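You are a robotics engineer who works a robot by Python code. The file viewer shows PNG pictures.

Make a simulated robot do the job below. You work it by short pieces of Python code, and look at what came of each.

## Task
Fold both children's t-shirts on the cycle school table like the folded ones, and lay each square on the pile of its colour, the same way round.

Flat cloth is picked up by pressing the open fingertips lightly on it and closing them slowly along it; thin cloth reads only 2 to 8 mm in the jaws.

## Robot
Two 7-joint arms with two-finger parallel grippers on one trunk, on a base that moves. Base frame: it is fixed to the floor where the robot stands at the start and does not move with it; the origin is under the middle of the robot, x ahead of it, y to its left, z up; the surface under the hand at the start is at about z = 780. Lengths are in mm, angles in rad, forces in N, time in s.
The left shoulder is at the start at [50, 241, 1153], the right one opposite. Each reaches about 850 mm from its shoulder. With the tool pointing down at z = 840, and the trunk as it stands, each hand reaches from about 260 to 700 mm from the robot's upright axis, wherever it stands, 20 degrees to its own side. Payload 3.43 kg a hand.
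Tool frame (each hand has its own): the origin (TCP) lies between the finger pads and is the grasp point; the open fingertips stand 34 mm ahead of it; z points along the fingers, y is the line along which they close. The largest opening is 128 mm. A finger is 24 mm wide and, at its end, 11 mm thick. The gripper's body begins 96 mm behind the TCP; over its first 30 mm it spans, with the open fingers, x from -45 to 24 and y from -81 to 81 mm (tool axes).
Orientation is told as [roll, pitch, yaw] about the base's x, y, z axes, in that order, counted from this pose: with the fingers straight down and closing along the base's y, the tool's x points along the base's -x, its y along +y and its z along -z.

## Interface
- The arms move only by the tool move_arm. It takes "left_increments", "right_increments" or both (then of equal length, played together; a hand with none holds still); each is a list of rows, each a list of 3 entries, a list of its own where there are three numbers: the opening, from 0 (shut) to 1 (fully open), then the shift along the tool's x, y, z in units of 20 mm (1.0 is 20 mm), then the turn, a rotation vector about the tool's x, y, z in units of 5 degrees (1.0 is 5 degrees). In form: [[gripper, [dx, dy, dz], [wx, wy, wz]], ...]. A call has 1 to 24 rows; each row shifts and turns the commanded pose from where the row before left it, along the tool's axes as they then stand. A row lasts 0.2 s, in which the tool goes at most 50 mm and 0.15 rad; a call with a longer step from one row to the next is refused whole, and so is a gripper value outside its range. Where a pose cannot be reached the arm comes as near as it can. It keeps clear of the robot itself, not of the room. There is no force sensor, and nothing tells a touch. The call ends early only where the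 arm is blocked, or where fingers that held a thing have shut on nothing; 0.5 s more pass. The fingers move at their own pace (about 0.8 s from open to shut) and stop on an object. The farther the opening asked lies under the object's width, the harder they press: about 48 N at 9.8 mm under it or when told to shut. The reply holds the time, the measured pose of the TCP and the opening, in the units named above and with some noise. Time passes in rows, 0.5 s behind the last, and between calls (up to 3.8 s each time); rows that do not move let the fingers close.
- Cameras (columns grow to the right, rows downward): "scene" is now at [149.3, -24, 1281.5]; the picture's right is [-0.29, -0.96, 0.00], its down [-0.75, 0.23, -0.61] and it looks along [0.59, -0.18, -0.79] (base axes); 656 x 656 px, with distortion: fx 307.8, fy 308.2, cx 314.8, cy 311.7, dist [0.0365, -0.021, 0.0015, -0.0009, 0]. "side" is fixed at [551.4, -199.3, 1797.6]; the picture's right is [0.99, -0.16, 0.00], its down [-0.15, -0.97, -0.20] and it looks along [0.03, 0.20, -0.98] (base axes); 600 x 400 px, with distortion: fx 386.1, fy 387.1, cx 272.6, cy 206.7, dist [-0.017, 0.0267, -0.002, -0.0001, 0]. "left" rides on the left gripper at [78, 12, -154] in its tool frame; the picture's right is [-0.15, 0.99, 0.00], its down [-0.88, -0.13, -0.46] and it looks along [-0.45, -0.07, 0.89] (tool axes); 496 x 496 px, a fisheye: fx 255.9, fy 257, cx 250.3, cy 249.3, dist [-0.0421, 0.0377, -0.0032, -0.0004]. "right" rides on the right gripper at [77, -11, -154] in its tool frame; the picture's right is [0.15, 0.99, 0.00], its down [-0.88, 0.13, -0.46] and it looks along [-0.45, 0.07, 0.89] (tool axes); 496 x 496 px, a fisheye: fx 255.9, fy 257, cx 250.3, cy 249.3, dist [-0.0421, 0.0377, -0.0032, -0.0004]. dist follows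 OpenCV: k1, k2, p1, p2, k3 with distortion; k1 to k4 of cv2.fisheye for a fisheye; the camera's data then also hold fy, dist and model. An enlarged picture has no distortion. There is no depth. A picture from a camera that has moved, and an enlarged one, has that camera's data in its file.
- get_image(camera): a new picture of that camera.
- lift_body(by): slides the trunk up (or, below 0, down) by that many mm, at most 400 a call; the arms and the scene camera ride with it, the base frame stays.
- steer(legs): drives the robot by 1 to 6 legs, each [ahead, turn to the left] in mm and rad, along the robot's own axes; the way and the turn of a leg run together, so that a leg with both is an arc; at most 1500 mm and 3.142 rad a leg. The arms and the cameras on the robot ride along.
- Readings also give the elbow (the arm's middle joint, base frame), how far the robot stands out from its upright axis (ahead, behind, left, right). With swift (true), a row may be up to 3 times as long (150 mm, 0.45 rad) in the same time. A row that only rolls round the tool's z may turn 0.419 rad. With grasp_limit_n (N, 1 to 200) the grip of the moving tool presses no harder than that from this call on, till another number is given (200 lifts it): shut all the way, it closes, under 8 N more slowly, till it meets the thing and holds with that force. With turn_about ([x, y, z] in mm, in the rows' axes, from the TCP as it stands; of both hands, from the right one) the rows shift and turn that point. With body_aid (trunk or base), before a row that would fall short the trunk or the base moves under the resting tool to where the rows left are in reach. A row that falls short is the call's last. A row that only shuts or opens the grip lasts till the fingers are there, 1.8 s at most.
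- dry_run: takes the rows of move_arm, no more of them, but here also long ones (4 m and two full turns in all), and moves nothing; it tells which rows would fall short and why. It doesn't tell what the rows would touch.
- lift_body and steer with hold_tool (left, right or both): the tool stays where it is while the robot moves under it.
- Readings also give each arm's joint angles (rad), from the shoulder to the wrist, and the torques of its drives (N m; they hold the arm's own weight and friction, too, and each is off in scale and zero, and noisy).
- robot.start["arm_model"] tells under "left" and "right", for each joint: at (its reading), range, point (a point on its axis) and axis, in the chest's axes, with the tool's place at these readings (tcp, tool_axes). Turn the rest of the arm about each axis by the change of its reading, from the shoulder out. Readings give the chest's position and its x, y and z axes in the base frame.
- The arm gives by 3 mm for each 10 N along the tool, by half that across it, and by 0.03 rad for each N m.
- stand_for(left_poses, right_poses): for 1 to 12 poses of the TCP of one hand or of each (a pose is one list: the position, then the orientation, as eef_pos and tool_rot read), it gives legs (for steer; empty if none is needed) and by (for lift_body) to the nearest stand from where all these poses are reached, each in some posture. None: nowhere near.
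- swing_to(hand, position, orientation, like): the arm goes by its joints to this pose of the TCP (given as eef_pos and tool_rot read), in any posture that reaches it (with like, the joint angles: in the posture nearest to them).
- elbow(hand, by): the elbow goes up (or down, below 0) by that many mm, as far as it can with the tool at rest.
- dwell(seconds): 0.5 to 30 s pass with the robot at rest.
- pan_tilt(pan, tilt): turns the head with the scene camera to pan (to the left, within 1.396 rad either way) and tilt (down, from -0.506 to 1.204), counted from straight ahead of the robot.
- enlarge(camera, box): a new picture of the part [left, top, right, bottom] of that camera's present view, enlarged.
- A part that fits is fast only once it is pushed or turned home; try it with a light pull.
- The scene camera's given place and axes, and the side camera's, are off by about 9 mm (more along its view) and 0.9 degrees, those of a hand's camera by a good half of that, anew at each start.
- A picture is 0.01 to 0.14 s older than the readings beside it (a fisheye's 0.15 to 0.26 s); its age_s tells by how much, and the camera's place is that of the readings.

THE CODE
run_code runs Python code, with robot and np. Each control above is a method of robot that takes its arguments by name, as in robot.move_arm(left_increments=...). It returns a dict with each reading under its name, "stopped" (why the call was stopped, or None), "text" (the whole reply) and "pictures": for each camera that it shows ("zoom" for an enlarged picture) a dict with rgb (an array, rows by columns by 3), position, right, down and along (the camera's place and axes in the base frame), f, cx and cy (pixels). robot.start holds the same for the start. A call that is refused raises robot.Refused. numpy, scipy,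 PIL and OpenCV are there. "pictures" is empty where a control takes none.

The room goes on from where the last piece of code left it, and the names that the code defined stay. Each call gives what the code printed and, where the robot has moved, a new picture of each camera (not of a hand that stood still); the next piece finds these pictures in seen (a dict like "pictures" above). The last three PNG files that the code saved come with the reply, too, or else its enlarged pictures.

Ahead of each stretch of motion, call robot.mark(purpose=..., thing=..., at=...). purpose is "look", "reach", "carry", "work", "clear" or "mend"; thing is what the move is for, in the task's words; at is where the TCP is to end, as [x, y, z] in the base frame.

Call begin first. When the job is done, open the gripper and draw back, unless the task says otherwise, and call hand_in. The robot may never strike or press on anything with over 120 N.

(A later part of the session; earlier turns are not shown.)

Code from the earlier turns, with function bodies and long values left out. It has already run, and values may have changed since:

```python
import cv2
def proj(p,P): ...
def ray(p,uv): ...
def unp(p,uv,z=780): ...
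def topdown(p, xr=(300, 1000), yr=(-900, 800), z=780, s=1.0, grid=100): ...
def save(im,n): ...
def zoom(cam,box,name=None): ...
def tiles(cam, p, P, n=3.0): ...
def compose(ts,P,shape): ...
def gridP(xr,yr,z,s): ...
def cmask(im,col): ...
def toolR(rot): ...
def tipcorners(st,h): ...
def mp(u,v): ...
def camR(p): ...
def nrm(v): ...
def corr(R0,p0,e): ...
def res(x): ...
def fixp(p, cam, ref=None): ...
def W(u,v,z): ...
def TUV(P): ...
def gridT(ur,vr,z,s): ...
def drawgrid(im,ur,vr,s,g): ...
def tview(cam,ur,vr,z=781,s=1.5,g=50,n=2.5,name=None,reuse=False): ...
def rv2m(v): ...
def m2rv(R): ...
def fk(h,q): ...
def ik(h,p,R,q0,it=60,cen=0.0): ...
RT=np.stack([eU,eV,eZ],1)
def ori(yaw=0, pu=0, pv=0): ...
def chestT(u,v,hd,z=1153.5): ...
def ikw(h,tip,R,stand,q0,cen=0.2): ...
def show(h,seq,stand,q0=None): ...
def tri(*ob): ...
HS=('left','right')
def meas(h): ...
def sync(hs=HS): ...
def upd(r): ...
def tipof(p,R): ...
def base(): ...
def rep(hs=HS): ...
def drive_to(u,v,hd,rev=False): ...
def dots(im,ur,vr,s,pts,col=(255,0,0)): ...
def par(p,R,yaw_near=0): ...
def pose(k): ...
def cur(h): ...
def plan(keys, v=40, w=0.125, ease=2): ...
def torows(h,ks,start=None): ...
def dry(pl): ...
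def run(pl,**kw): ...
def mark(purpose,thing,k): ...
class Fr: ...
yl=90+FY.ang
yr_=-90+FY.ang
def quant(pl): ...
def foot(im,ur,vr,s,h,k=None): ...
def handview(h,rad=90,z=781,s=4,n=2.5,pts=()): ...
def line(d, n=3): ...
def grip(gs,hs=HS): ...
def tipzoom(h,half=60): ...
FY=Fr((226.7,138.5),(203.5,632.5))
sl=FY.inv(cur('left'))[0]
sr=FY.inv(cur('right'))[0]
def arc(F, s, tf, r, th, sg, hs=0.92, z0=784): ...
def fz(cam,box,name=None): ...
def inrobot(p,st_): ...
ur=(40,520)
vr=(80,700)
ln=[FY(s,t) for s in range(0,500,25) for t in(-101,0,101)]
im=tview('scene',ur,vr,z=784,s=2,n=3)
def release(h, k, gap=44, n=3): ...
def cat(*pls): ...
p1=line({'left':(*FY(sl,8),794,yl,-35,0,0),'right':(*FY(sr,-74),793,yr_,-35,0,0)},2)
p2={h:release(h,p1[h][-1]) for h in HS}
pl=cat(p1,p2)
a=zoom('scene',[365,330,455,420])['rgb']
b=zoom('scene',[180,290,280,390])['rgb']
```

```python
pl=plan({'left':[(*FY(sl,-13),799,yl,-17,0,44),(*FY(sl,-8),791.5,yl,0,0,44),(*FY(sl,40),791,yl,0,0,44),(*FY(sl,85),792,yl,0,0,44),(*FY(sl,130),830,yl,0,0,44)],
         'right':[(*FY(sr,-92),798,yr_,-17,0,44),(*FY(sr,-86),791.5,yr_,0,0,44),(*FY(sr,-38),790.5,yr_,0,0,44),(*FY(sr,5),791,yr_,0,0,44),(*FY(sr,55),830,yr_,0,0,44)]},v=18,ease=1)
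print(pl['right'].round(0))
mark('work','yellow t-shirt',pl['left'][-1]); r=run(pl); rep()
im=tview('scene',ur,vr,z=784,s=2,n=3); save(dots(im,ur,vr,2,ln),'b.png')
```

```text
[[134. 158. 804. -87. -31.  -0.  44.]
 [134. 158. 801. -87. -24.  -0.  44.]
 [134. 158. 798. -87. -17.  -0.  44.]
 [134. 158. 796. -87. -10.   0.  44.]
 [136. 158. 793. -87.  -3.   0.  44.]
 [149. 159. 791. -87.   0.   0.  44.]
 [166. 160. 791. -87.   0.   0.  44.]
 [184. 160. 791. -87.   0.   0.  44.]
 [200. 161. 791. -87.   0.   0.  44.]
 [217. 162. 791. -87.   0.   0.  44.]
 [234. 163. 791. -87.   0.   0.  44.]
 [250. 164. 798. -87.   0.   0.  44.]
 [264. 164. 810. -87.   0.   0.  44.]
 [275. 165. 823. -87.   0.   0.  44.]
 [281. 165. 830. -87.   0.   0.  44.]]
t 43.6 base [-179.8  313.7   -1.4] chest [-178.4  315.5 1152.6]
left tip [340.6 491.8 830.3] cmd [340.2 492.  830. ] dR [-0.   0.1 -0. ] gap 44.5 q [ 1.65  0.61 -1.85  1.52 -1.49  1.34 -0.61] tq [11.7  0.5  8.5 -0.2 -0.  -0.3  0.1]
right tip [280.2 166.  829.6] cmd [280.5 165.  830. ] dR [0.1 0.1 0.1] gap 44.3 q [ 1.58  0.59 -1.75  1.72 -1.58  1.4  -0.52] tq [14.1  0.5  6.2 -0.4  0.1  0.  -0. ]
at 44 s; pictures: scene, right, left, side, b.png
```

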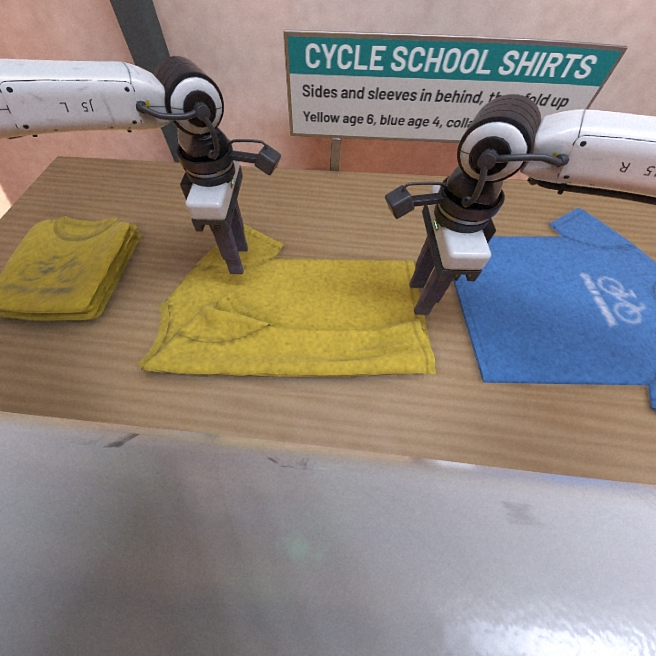

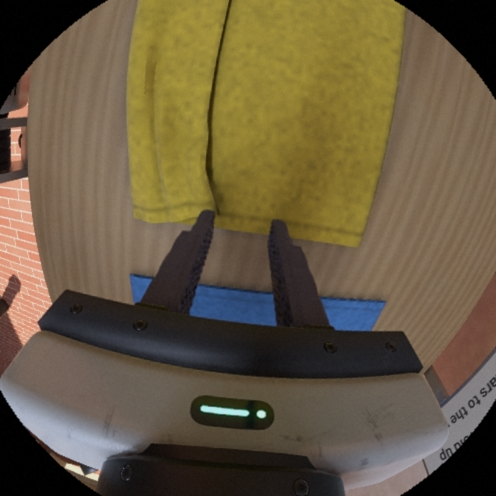

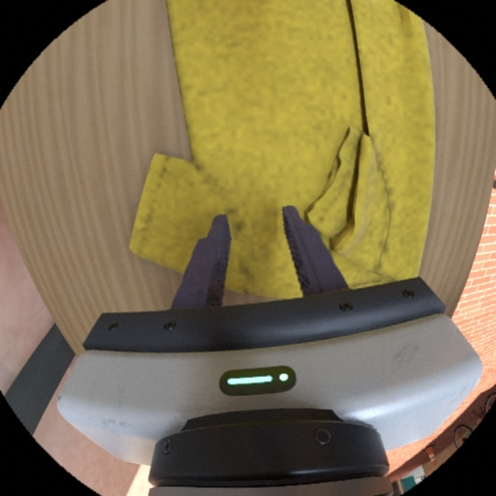

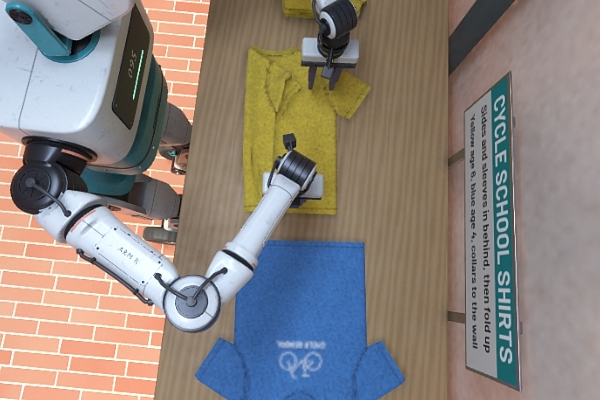

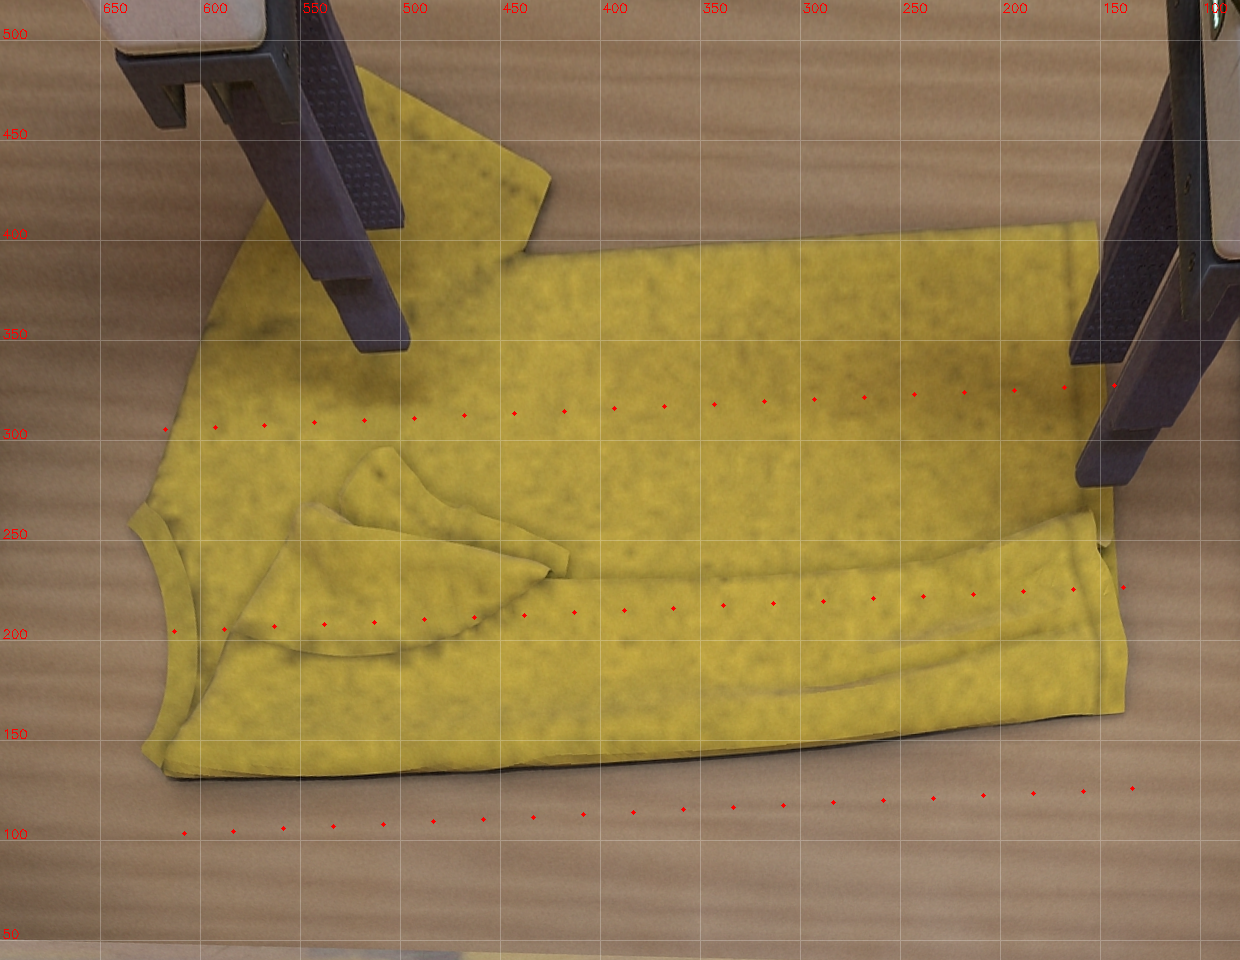

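```python
zR=fz('right',[120,110,260,250]); zS=fz('scene',[370,295,460,385]); zD=fz('side',[235,165,305,220])
save(np.hstack([cv2.resize(zR['rgb'],(656,656)),zS['rgb']]),'a.png')
zL=fz('left',[290,120,430,290]); zS2=fz('scene',[170,270,280,380]); zD2=fz('side',[240,45,330,120])
save(np.hstack([cv2.resize(zL['rgb'],(656,656)),zS2['rgb']]),'b.png')
save(np.hstack([zD['rgb'],zD2['rgb']]),'c.png')
```

```text
at 44 s; pictures: a.png, b.png, c.png
```

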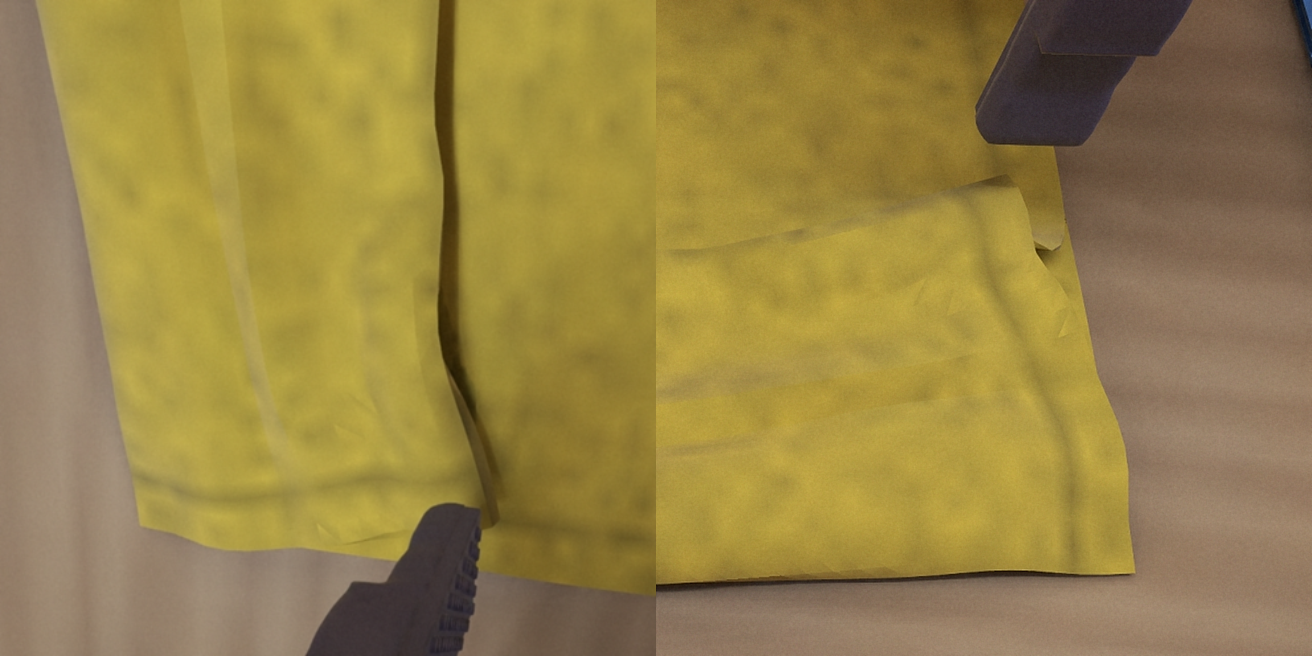

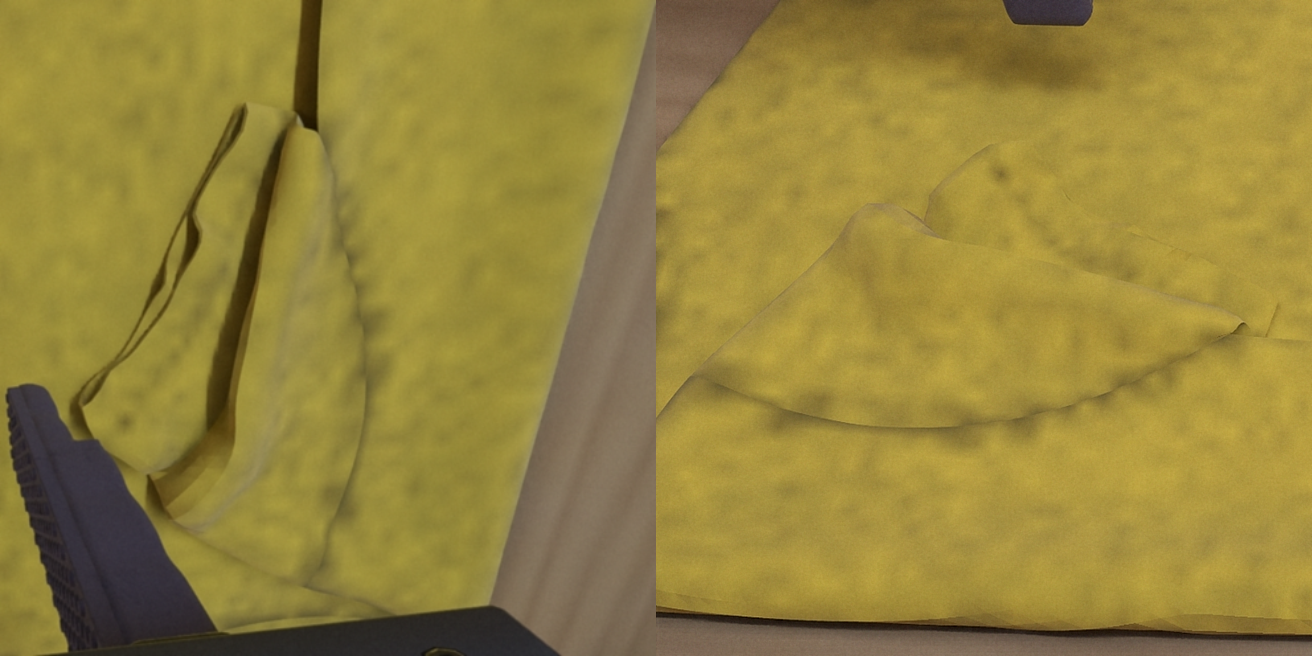

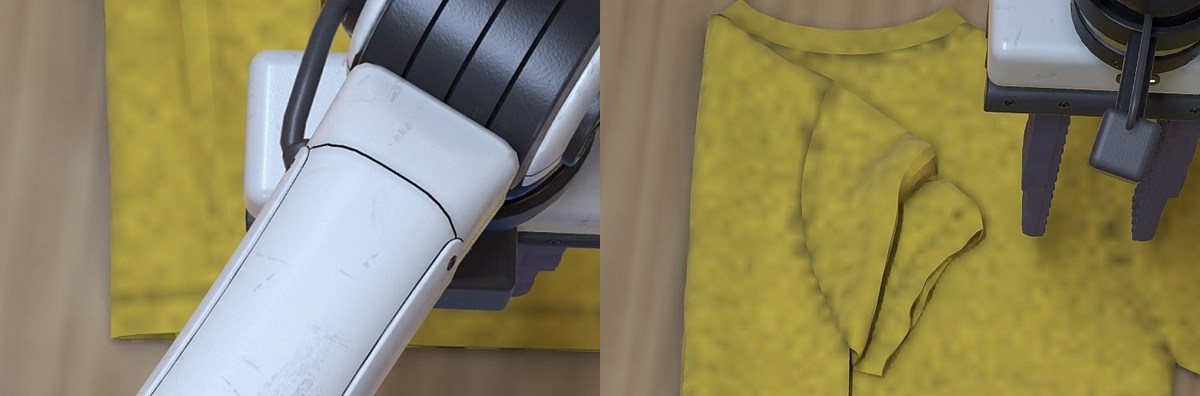

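```python
k=496/656
def triT(*ob):
    X,e=tri(*ob); return TUV(X).round(0),e
print('hem hump',triT((zR,(490*k,520*k)),(zS,(354,178))))
print('hem fold corner',triT((zR,(141*k,526*k)),(zS,(478,574)),(zD,(112,337))))
print('pleat apex',triT((zL,(180*k,520*k)),(zS2,(219,205)),(zD2,(330,145))))
print('sleeve tip',triT((zL,(85*k,405*k)),(zS2,(344,145)),(zD2,(385,228))))
print('sleeve low corner',triT((zL,(245*k,103*k)),(zS2,(622,303)),(zD2,(281,376))))
print('pleat end',triT((zL,(305*k,126*k)),(zS2,(590,323)),(zD2,(258,357))))
a=tview('right',(130,330),(100,300),z=788,s=3.5,g=20,n=3); b=tview('left',(130,330),(400,620),z=788,s=3.5,g=20,n=3)
save(np.hstack([b,a]),'a.png')
```

```text
hem hump (array([256., 163., 799.]), [np.float64(2.0), np.float64(2.0)])
hem fold corner (array([166., 137., 779.]), [np.float64(1.1), np.float64(0.4), np.float64(0.8)])
pleat apex (array([257., 539., 802.]), [np.float64(1.8), np.float64(0.8), np.float64(1.2)])
sleeve tip (array([289., 504., 789.]), [np.float64(3.4), np.float64(6.4), np.float64(4.1)])
sleeve low corner (array([242., 414., 784.]), [np.float64(1.1), np.float64(0.7), np.float64(1.5)])
pleat end (array([229., 421., 793.]), [np.float64(2.0), np.float64(1.0), np.float64(2.6)])
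at 44 s; pictures: a.png
```

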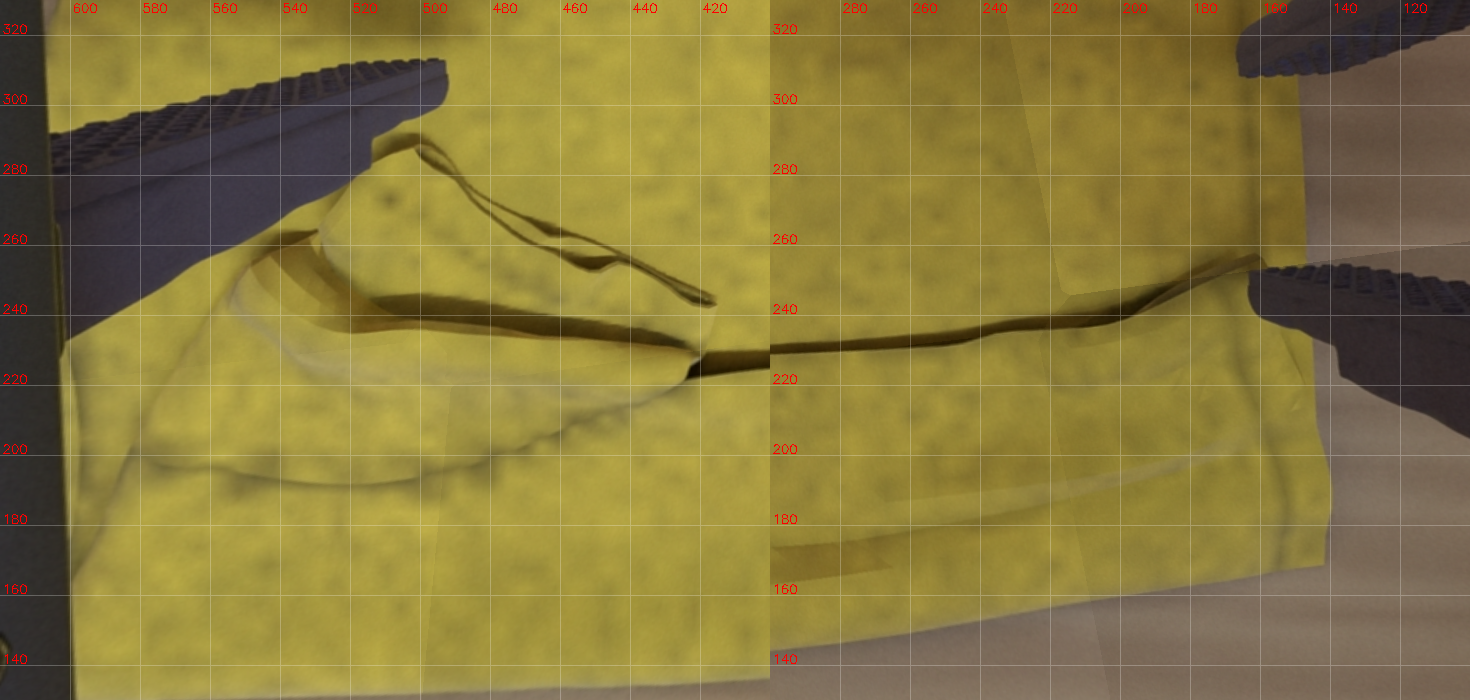

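```python
def enh(im,lo=1,hi=99):
    g=im.astype(float); a,b=np.percentile(g[...,:2],[lo,hi]); return np.clip((g-a)/(b-a)*255,0,255).astype(np.uint8)
def avgz(cam,box,n=4): return np.mean([zoom(cam,box)['rgb'] for _ in range(n)],0)
a=avgz('scene',[403,310,443,350]); b=avgz('right',[180,185,235,240])
save(np.hstack([enh(a),cv2.resize(enh(b,15,99),(656,656))]),'a.png')
```

```text
at 44 s; pictures: a.png
```

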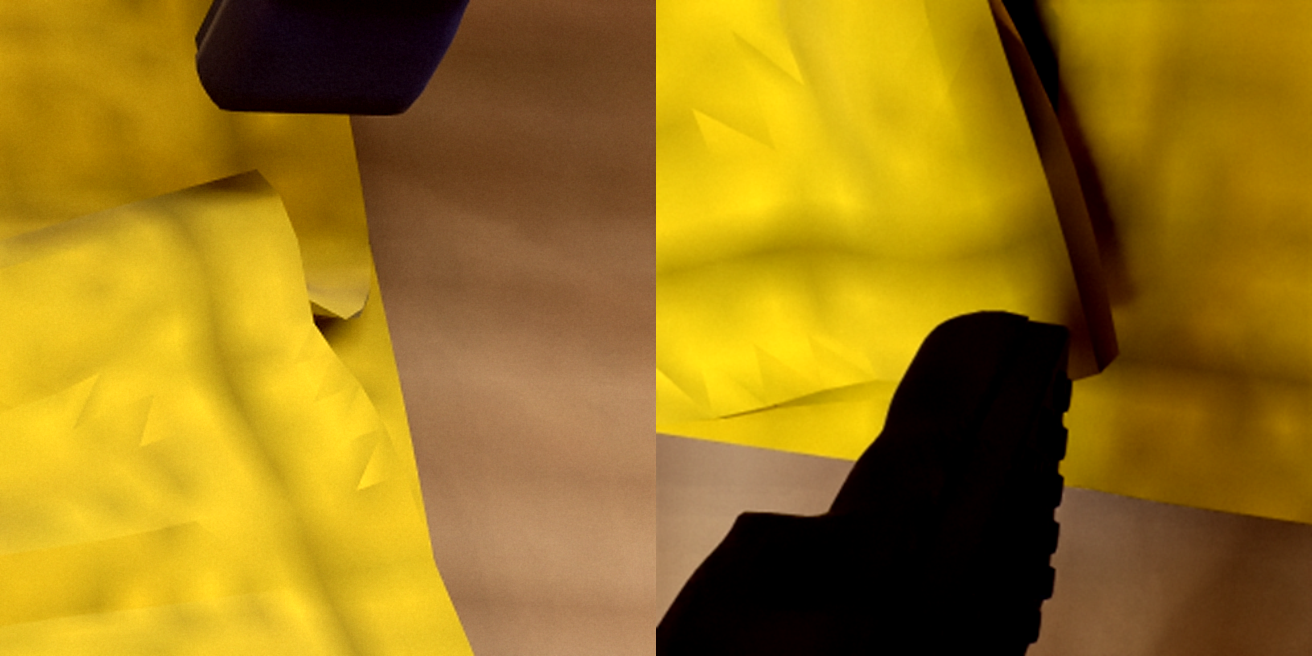

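```python
import matplotlib
from scipy import ndimage as ndi
def grab(cam,ur,vr,z=786,n=3,rep_=2):
    ref=robot.get_image(camera=cam)['pictures'][cam]; Pc,_=gridT(ur,vr,z,0.1)
    sets=[tiles(cam,fixp(ref,cam),Pc,n) for _ in range(rep_)]
    out=[]
    for ts in zip(*sets):
        t=fixp(ts[0],cam,ref); g=np.mean([a['rgb'][...,:2].mean(2) for a in ts],0).astype(np.float32)+4
        t['g']=np.log(g); out.append(t)
    return out
def warpg(ts,P,shp):
    im=np.zeros(shp,np.float32); best=np.zeros(shp)
    for t in ts:
        uv=proj(t,P).astype(np.float32); H,W_=t['g'].shape; u=uv[:,0].reshape(shp); v=uv[:,1].reshape(shp)
        m=np.minimum(np.minimum(u,W_-1-u),np.minimum(v,H-1-v)); a=cv2.remap(t['g'],u,v,cv2.INTER_LINEAR)
        a=cv2.GaussianBlur(a,(0,0),1.3)-cv2.GaussianBlur(a,(0,0),6); k=m>best; im[k]=a[k]; best[k]=m[k]
    return np.tanh(im/0.025)
def hmap(pairs,ur,vr,zs=np.arange(774,812,1.),s=1.0,win=5):
    vol=[]
    for z in zs:
        P,shp=gridT(ur,vr,z,s); ims=[warpg(t,P,shp) for t in pairs]; G=lambda x:cv2.GaussianBlur(x,(0,0),win)
        c=0;n=0
        for i in range(len(ims)):
            for j in range(i):
                a,b=ims[i],ims[j]; c=c+G(a*b)/np.sqrt(G(a*a)*G(b*b)+1e-6); n+=1
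        vol.append(c/n)
    vol=np.array(vol); i=np.clip(vol.argmax(0),1,len(zs)-2); g=lambda d:np.take_along_axis(vol,(i+d)[None],0)[0]
    off=np.clip(0.5*(g(-1)-g(1))/(g(-1)-2*g(0)+g(1)-1e-9),-1,1)
    return zs[i]+off*(zs[1]-zs[0]),g(0)
def hshow(H,Cf,ur,vr,lo=778,hi=805,thr=0.45,s=3,step=20):
    im=cv2.applyColorMap((np.clip((H-lo)/(hi-lo),0,1)*255).astype(np.uint8),cv2.COLORMAP_TURBO)[...,::-1].copy(); im[Cf<thr]=90
    im=cv2.resize(im,None,fx=s,fy=s,interpolation=cv2.INTER_NEAREST); im=drawgrid(im,ur,vr,s,step)
    for r in range(step//2,H.shape[0],step):
        for c in range(step//2,H.shape[1],step):
            if Cf[r,c]>thr: cv2.putText(im,'%.0f'%(H[r,c]-780),(int(c*s)-8,int(r*s)+4),0,0.45,(255,255,255),1)
    return im
ur1=(120,440); vr1=(380,620)
H,Cf=hmap([grab('left',ur1,vr1),grab('side',ur1,vr1,n=5)],ur1,vr1); a=hshow(H,Cf,ur1,vr1)
H,Cf=hmap([grab('left',ur1,vr1),grab('scene',ur1,vr1,n=4)],ur1,vr1); b=hshow(H,Cf,ur1,vr1)
save(np.hstack([a,b]),'a.png')
vr2=(120,400)
H,Cf=hmap([grab('right',ur1,vr2),grab('scene',ur1,vr2,n=4)],ur1,vr2); save(hshow(H,Cf,ur1,vr2),'b.png')
```

```text
Traceback (most recent call last):
  File "code34", line 2, in <module>
    import matplotlib
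ModuleNotFoundError: No module named 'matplotlib'
at 44 s; pictures: none, as the robot has not moved
```

```python
def grab(cam,ur,vr,z=786,n=3,rep_=2):
    ref=robot.get_image(camera=cam)['pictures'][cam]; Pc,_=gridT(ur,vr,z,0.1)
    sets=[tiles(cam,fixp(ref,cam),Pc,n) for _ in range(rep_)]
    out=[]
    for ts in zip(*sets):
        t=fixp(ts[0],cam,ref); g=np.mean([a['rgb'][...,:2].mean(2) for a in ts],0).astype(np.float32)+4
        t['g']=np.log(g); out.append(t)
    return out
def warpg(ts,P,shp):
    im=np.zeros(shp,np.float32); best=np.zeros(shp)
    for t in ts:
        uv=proj(t,P).astype(np.float32); H,W_=t['g'].shape; u=uv[:,0].reshape(shp); v=uv[:,1].reshape(shp)
        m=np.minimum(np.minimum(u,W_-1-u),np.minimum(v,H-1-v)); a=cv2.remap(t['g'],u,v,cv2.INTER_LINEAR)
        a=cv2.GaussianBlur(a,(0,0),1.3)-cv2.GaussianBlur(a,(0,0),6); k=m>best; im[k]=a[k]; best[k]=m[k]
    return np.tanh(im/0.025)
def hmap(pairs,ur,vr,zs=np.arange(774,812,1.),s=1.0,win=5):
    vol=[]
    for z in zs:
        P,shp=gridT(ur,vr,z,s); ims=[warpg(t,P,shp) for t in pairs]; G=lambda x:cv2.GaussianBlur(x,(0,0),win)
        c=0;n=0
        for i in range(len(ims)):
            for j in range(i):
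                a,b=ims[i],ims[j]; c=c+G(a*b)/np.sqrt(G(a*a)*G(b*b)+1e-6); n+=1
        vol.append(c/n)
    vol=np.array(vol); i=np.clip(vol.argmax(0),1,len(zs)-2); g=lambda d:np.take_along_axis(vol,(i+d)[None],0)[0]
    off=np.clip(0.5*(g(-1)-g(1))/(g(-1)-2*g(0)+g(1)-1e-9),-1,1)
    return zs[i]+off*(zs[1]-zs[0]),g(0)
def hshow(H,Cf,ur,vr,lo=778,hi=805,thr=0.45,s=3,step=20):
    im=cv2.applyColorMap((np.clip((H-lo)/(hi-lo),0,1)*255).astype(np.uint8),cv2.COLORMAP_TURBO)[...,::-1].copy(); im[Cf<thr]=90
    im=cv2.resize(im,None,fx=s,fy=s,interpolation=cv2.INTER_NEAREST); im=drawgrid(im,ur,vr,s,step)
    for r in range(step//2,H.shape[0],step):
        for c in range(step//2,H.shape[1],step):
            if Cf[r,c]>thr: cv2.putText(im,'%.0f'%(H[r,c]-780),(int(c*s)-8,int(r*s)+4),0,0.45,(255,255,255),1)
    return im
ur1=(120,440); vr1=(380,620)
GL=grab('left',ur1,vr1)
H,Cf=hmap([GL,grab('side',ur1,vr1,n=5)],ur1,vr1); a=hshow(H,Cf,ur1,vr1)
H,Cf=hmap([GL,grab('scene',ur1,vr1,n=4)],ur1,vr1); b=hshow(H,Cf,ur1,vr1)
save(np.hstack([a,b]),'a.png')
vr2=(120,400)
H,Cf=hmap([grab('right',ur1,vr2),grab('scene',ur1,vr2,n=4)],ur1,vr2); save(hshow(H,Cf,ur1,vr2),'b.png')
```

```text
at 44 s; pictures: a.png, b.png
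```

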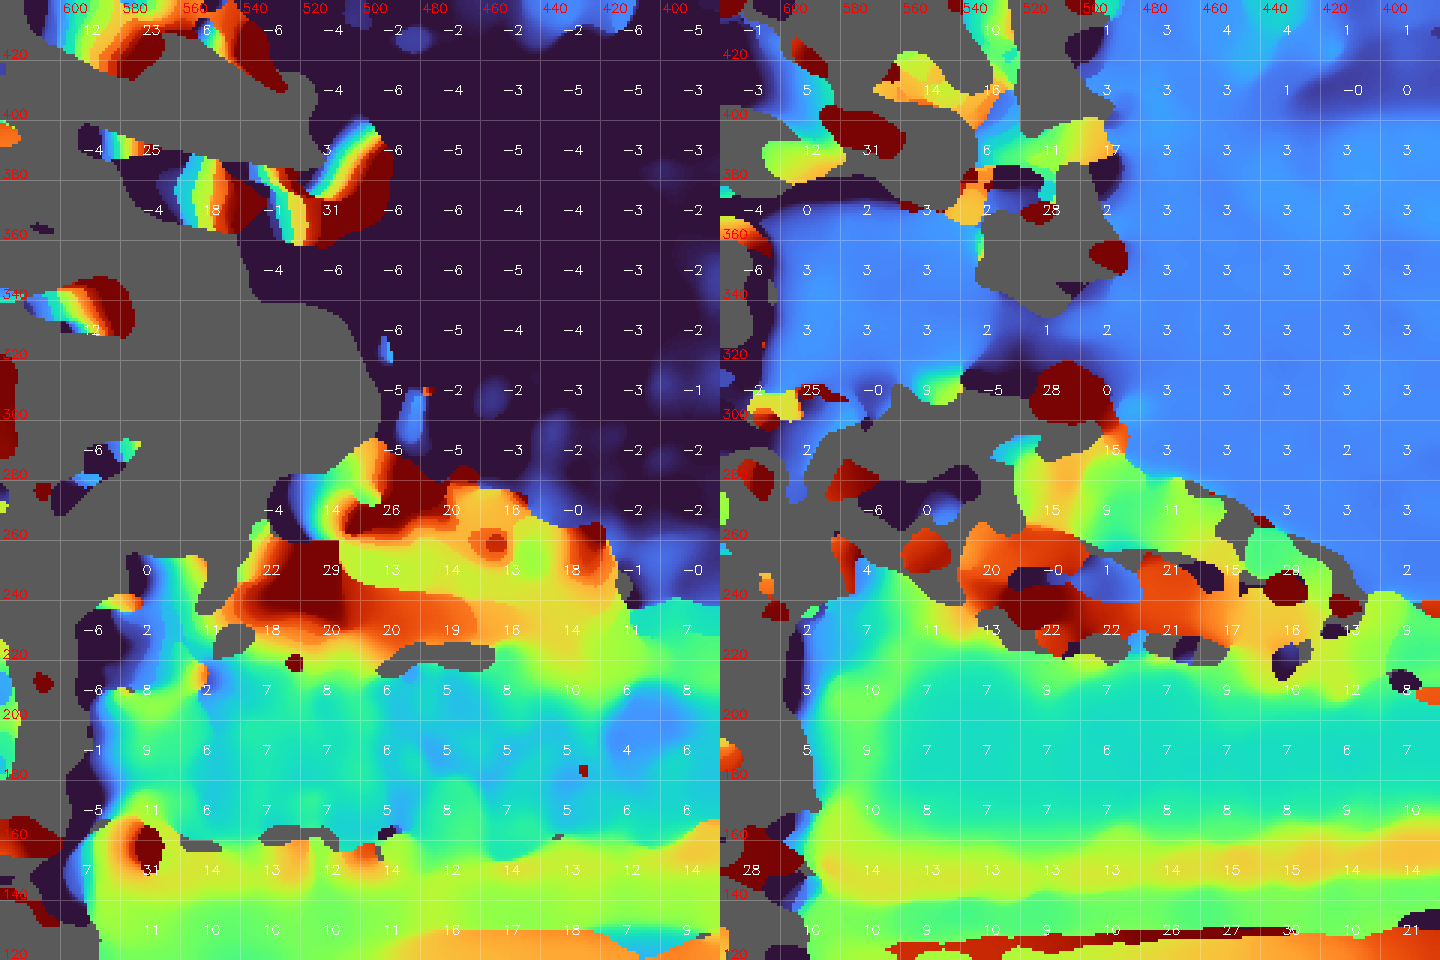

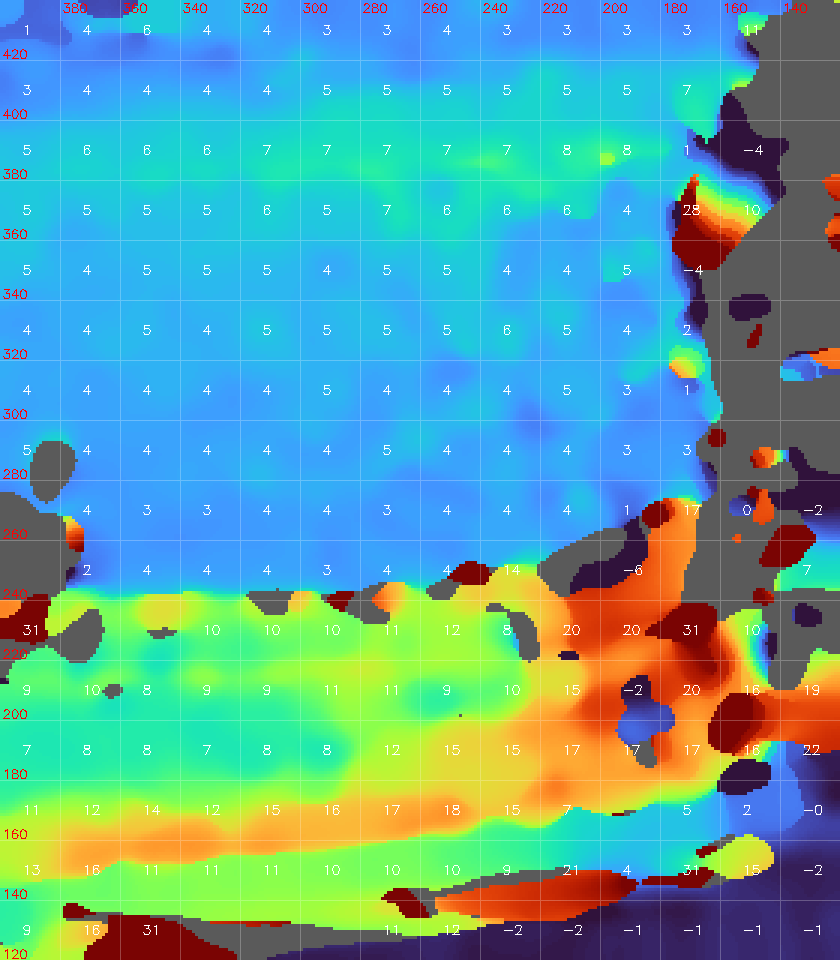

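```python
def lowtip(u,v,z,yaw,pu,gap,pv=0):
    # key from the place of the lower finger's pad tip
    R=ori(yaw,pu,pv); y=RT.T@R[:,1]; y*=np.sign(y[2]); return (*(np.array([u,v,z])+y*gap/2),yaw,pu,pv,gap)
pl=quant(plan({'left':[(300,499,822,yl,0,0,38),(280,503,803,yl,0,0,38),(278,503,785.5,yl,0,0,38)],
  'right':[lowtip(276,176,806,yr_,-32,30),lowtip(266,180,791.5,yr_,-40,30),lowtip(238,180,791,yr_,-40,30)]},v=16,ease=1))
print(pl['right'].round(0))
if 'every row' in dry(pl):
    mark('mend','yellow t-shirt',pl['left'][-1]); r=run(pl); rep()
    save(np.hstack([tipzoom('left'),tipzoom('right')]),'a.png')
    a=zoom('scene',[375,285,455,365])['rgb']; b=zoom('scene',[190,270,270,350])['rgb']; save(np.hstack([b,a]),'b.png')
```

```text
[[279. 166. 830. -87.  -3.   0.  44.]
 [277. 168. 828. -87. -10.   0.  35.]
 [274. 170. 825. -87. -16.   0.  35.]
 [270. 172. 822. -87. -22.   0.  30.]
 [266. 174. 817. -87. -29.   0.  30.]
 [261. 177. 810. -87. -35.   0.  30.]
 [258. 179. 803. -87. -39.   0.  30.]
 [248. 179. 801. -87. -40.   0.  30.]
 [234. 179. 801. -87. -40.   0.  30.]
 [227. 179. 801. -87. -40.   0.  30.]]
DRY 10 rows: every row is in reach
t 46.0 base [-179.8  313.7   -1.4] chest [-178.6  315.4 1153.2]
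left tip [278.1 503.2 785.3] cmd [278.  503.  785.5] dR [ 0.1  0.  -0. ] gap 37.4 q [ 1.6   0.73 -1.93  1.78 -1.62  1.24 -0.45] tq [10.4 -0.1  8.7 -0.2  0.1 -0.2 -0. ]
right tip [226.7 179.4 801.1] cmd [226.5 179.3 800.6] dR [ 0.1 -0.1 -0.1] gap 30.2 q [ 1.38  0.24 -1.73  0.92 -1.17  1.84 -0.94] tq [16.4  0.1  4.4 -0.5  0.6  0.5 -0.1]
at 46 s; pictures: scene, right, left, side, a.png, b.png
```

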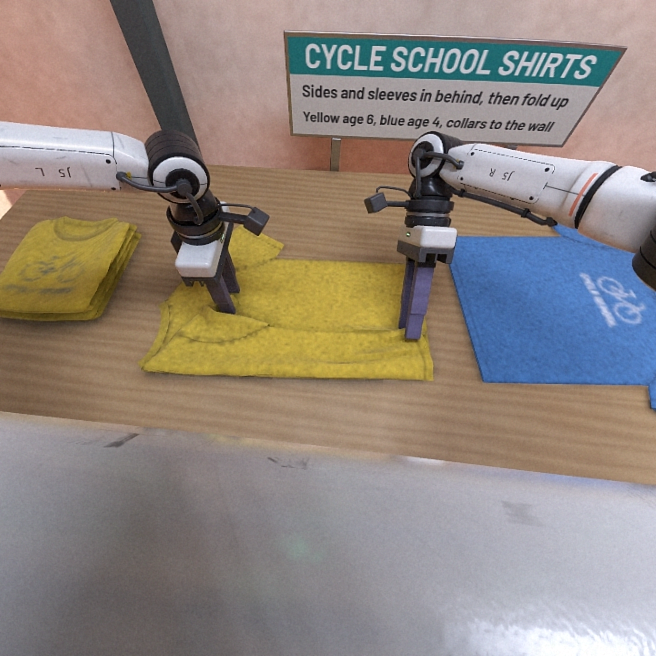

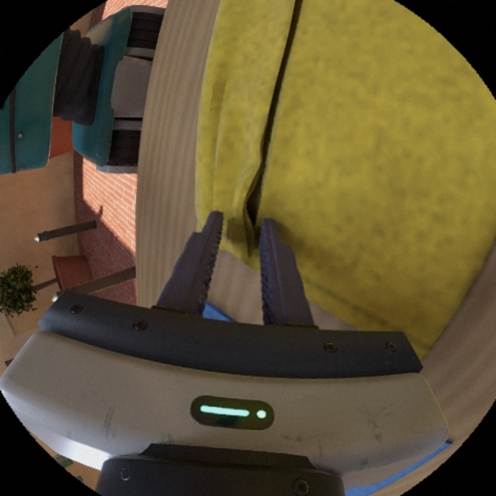

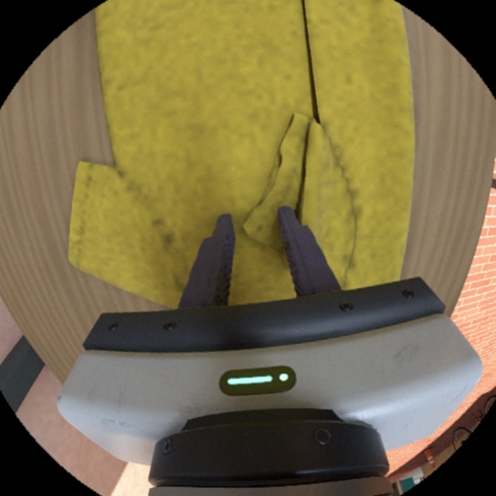

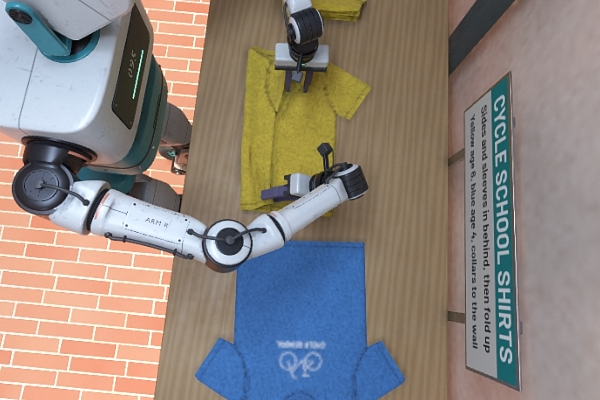

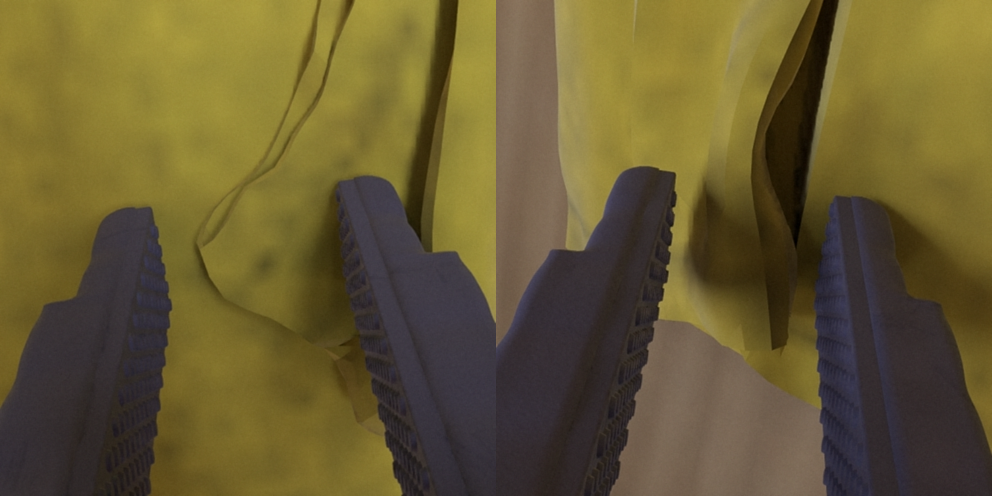

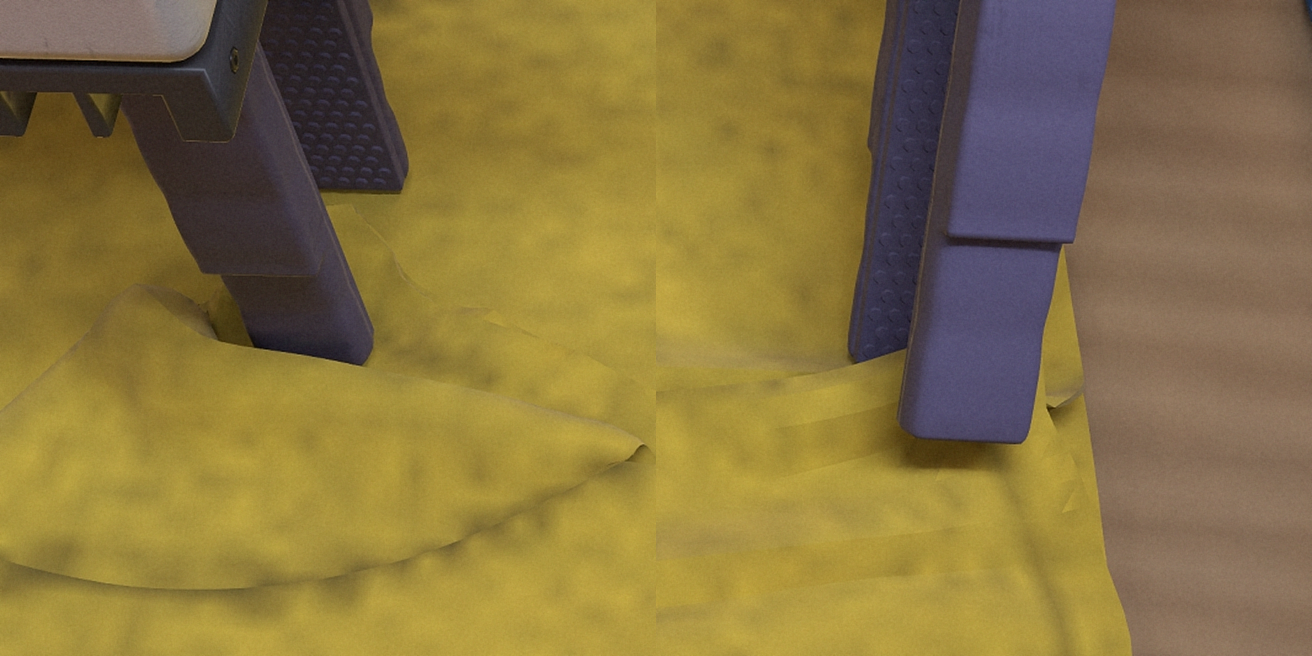

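```python
R_=[lowtip(237,180,790,yr_,-34,30),lowtip(237,180,790,yr_,-33,22),lowtip(237,180,790,yr_,-33,14),(*lowtip(237,180,790,yr_,-33,6)[:6],6),(*lowtip(237,180,790,yr_,-33,3)[:6],0),(*lowtip(237,180,790,yr_,-33,3)[:6],0)]
L_=[(278+d,503,785.5,yl,0,0,g) for d,g in((-0.6,31),(-1.2,23),(-1.8,15),(-2.4,7),(-3,0),(-3,0))]
pl={'left':np.array(L_),'right':np.array(R_)}
mark('mend','yellow t-shirt',pl['left'][-1]); r=run(pl); rep()
save(np.hstack([tipzoom('left'),tipzoom('right')]),'a.png')
```

```text
t 47.2 base [-179.8  313.7   -1.4] chest [-178.5  315.4 1152.8]
left tip [275.8 502.7 785.2] cmd [275.  503.  785.5] dR [ 0.1  0.1 -0.2] gap 2.7 q [ 1.6   0.74 -1.93  1.78 -1.62  1.24 -0.44] tq [ 9.9  0.7  8.5  0.2  0.1 -0.2 -0. ]
right tip [235.9 180.4 791.1] cmd [235.7 179.9 790.8] dR [-0.1  0.   0.1] gap 2.5 q [ 1.41  0.29 -1.76  1.07 -1.2   1.72 -0.88] tq [15.8  0.3  4.8  0.   0.4  0.4 -0. ]
at 48 s; pictures: scene, right, left, side, a.png
```

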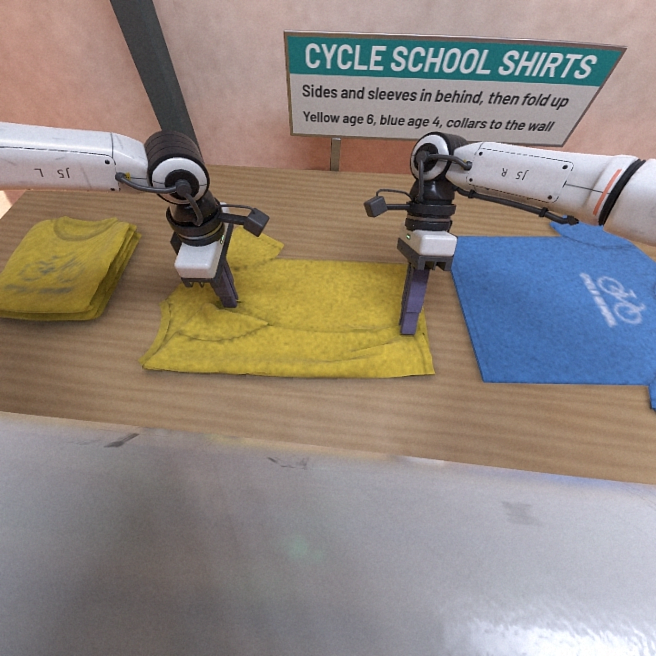

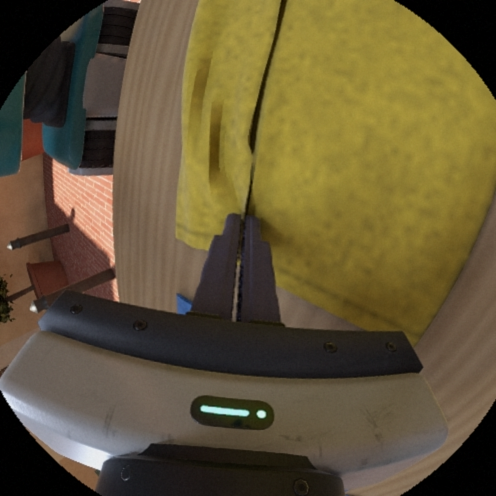

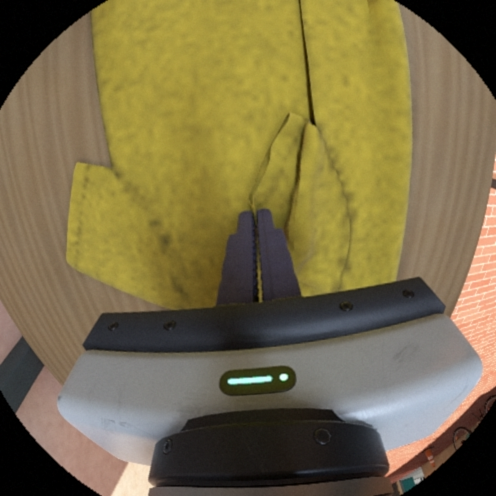

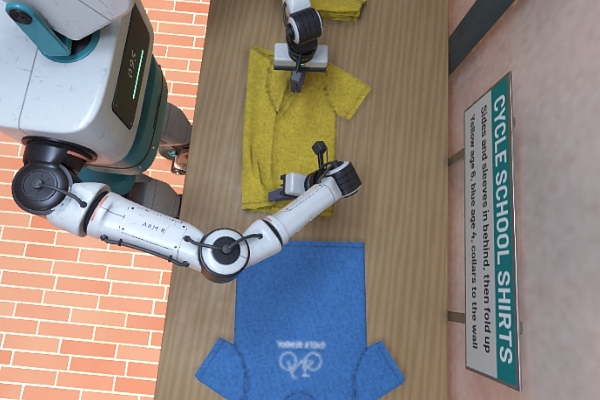

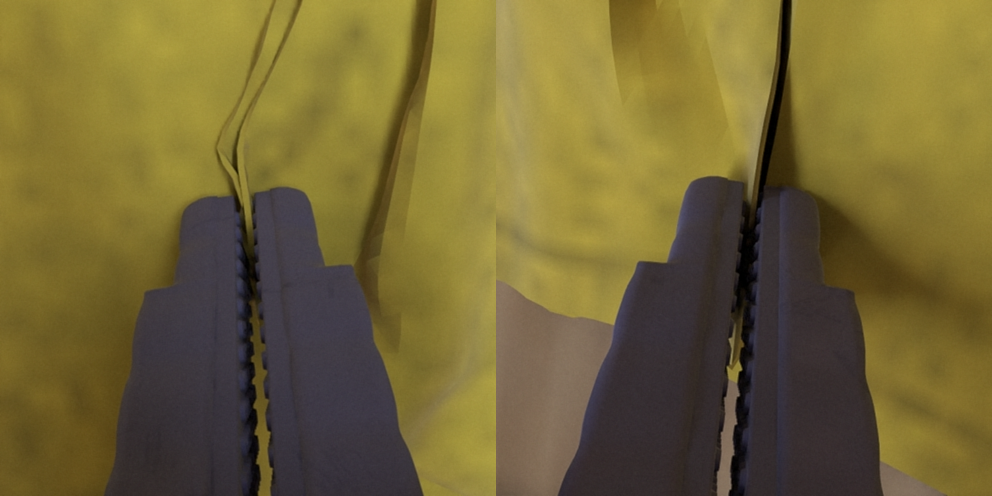

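```python
sl=372; sr=40
pl=plan({'left':[(*FY(369,50),815,yl,-5,0,0),(*FY(sl,0),885,yl,-10,0,0),(*FY(sl,-80),932,yl,-10,0,0),(*FY(sl,-150),930,yl,-10,0,0)],
         'right':[(*FY(sr,-8),806,yr_,-30,0,0),(*FY(sr,-50),832,yr_,-24,0,0),(*FY(sr,-98),845,yr_,-16,0,0),(*FY(sr,-148),830,yr_,-10,0,0)]},v=26)
print(pl['left'][-1],pl['right'][-1])
if 'every row' in dry(pl):
    mark('mend','yellow t-shirt',pl['left'][-1]); r=run(pl); rep()
    im=tview('side',ur,vr,z=784,s=1.6,n=3); save(dots(im,ur,vr,1.6,ln),'a.png')
```

```text
[ 59.41393413 503.05366157 930.          92.83068478 -10.           0.           0.        ] [ 76.98646886 171.51300641 830.         -87.16931522 -10.           0.           0.        ]
DRY 13 rows: every row is in reach
t 53.4 base [-179.8  313.7   -1.4] chest [-178.4  315.5 1153.1]
left tip [ 59.9 503.  929.4] cmd [ 59.4 503.1 930. ] dR [-0.2 -0.2  0. ] gap 2.7 q [ 1.92  1.   -1.75  2.47 -1.19  1.51 -0.05] tq [ 6.2 -1.2  6.4 -1.6  0.2 -0.2  0.1]
right tip [ 76.  172.4 829.8] cmd [ 77.  171.5 830. ] dR [0. 0. 0.] gap 2.5 q [ 1.56  0.72 -1.78  2.31 -1.55  1.42 -0.07] tq [10.1  0.1  4.   0.3  0.2  0.  -0. ]
at 54 s; pictures: scene, right, left, side, a.png
```

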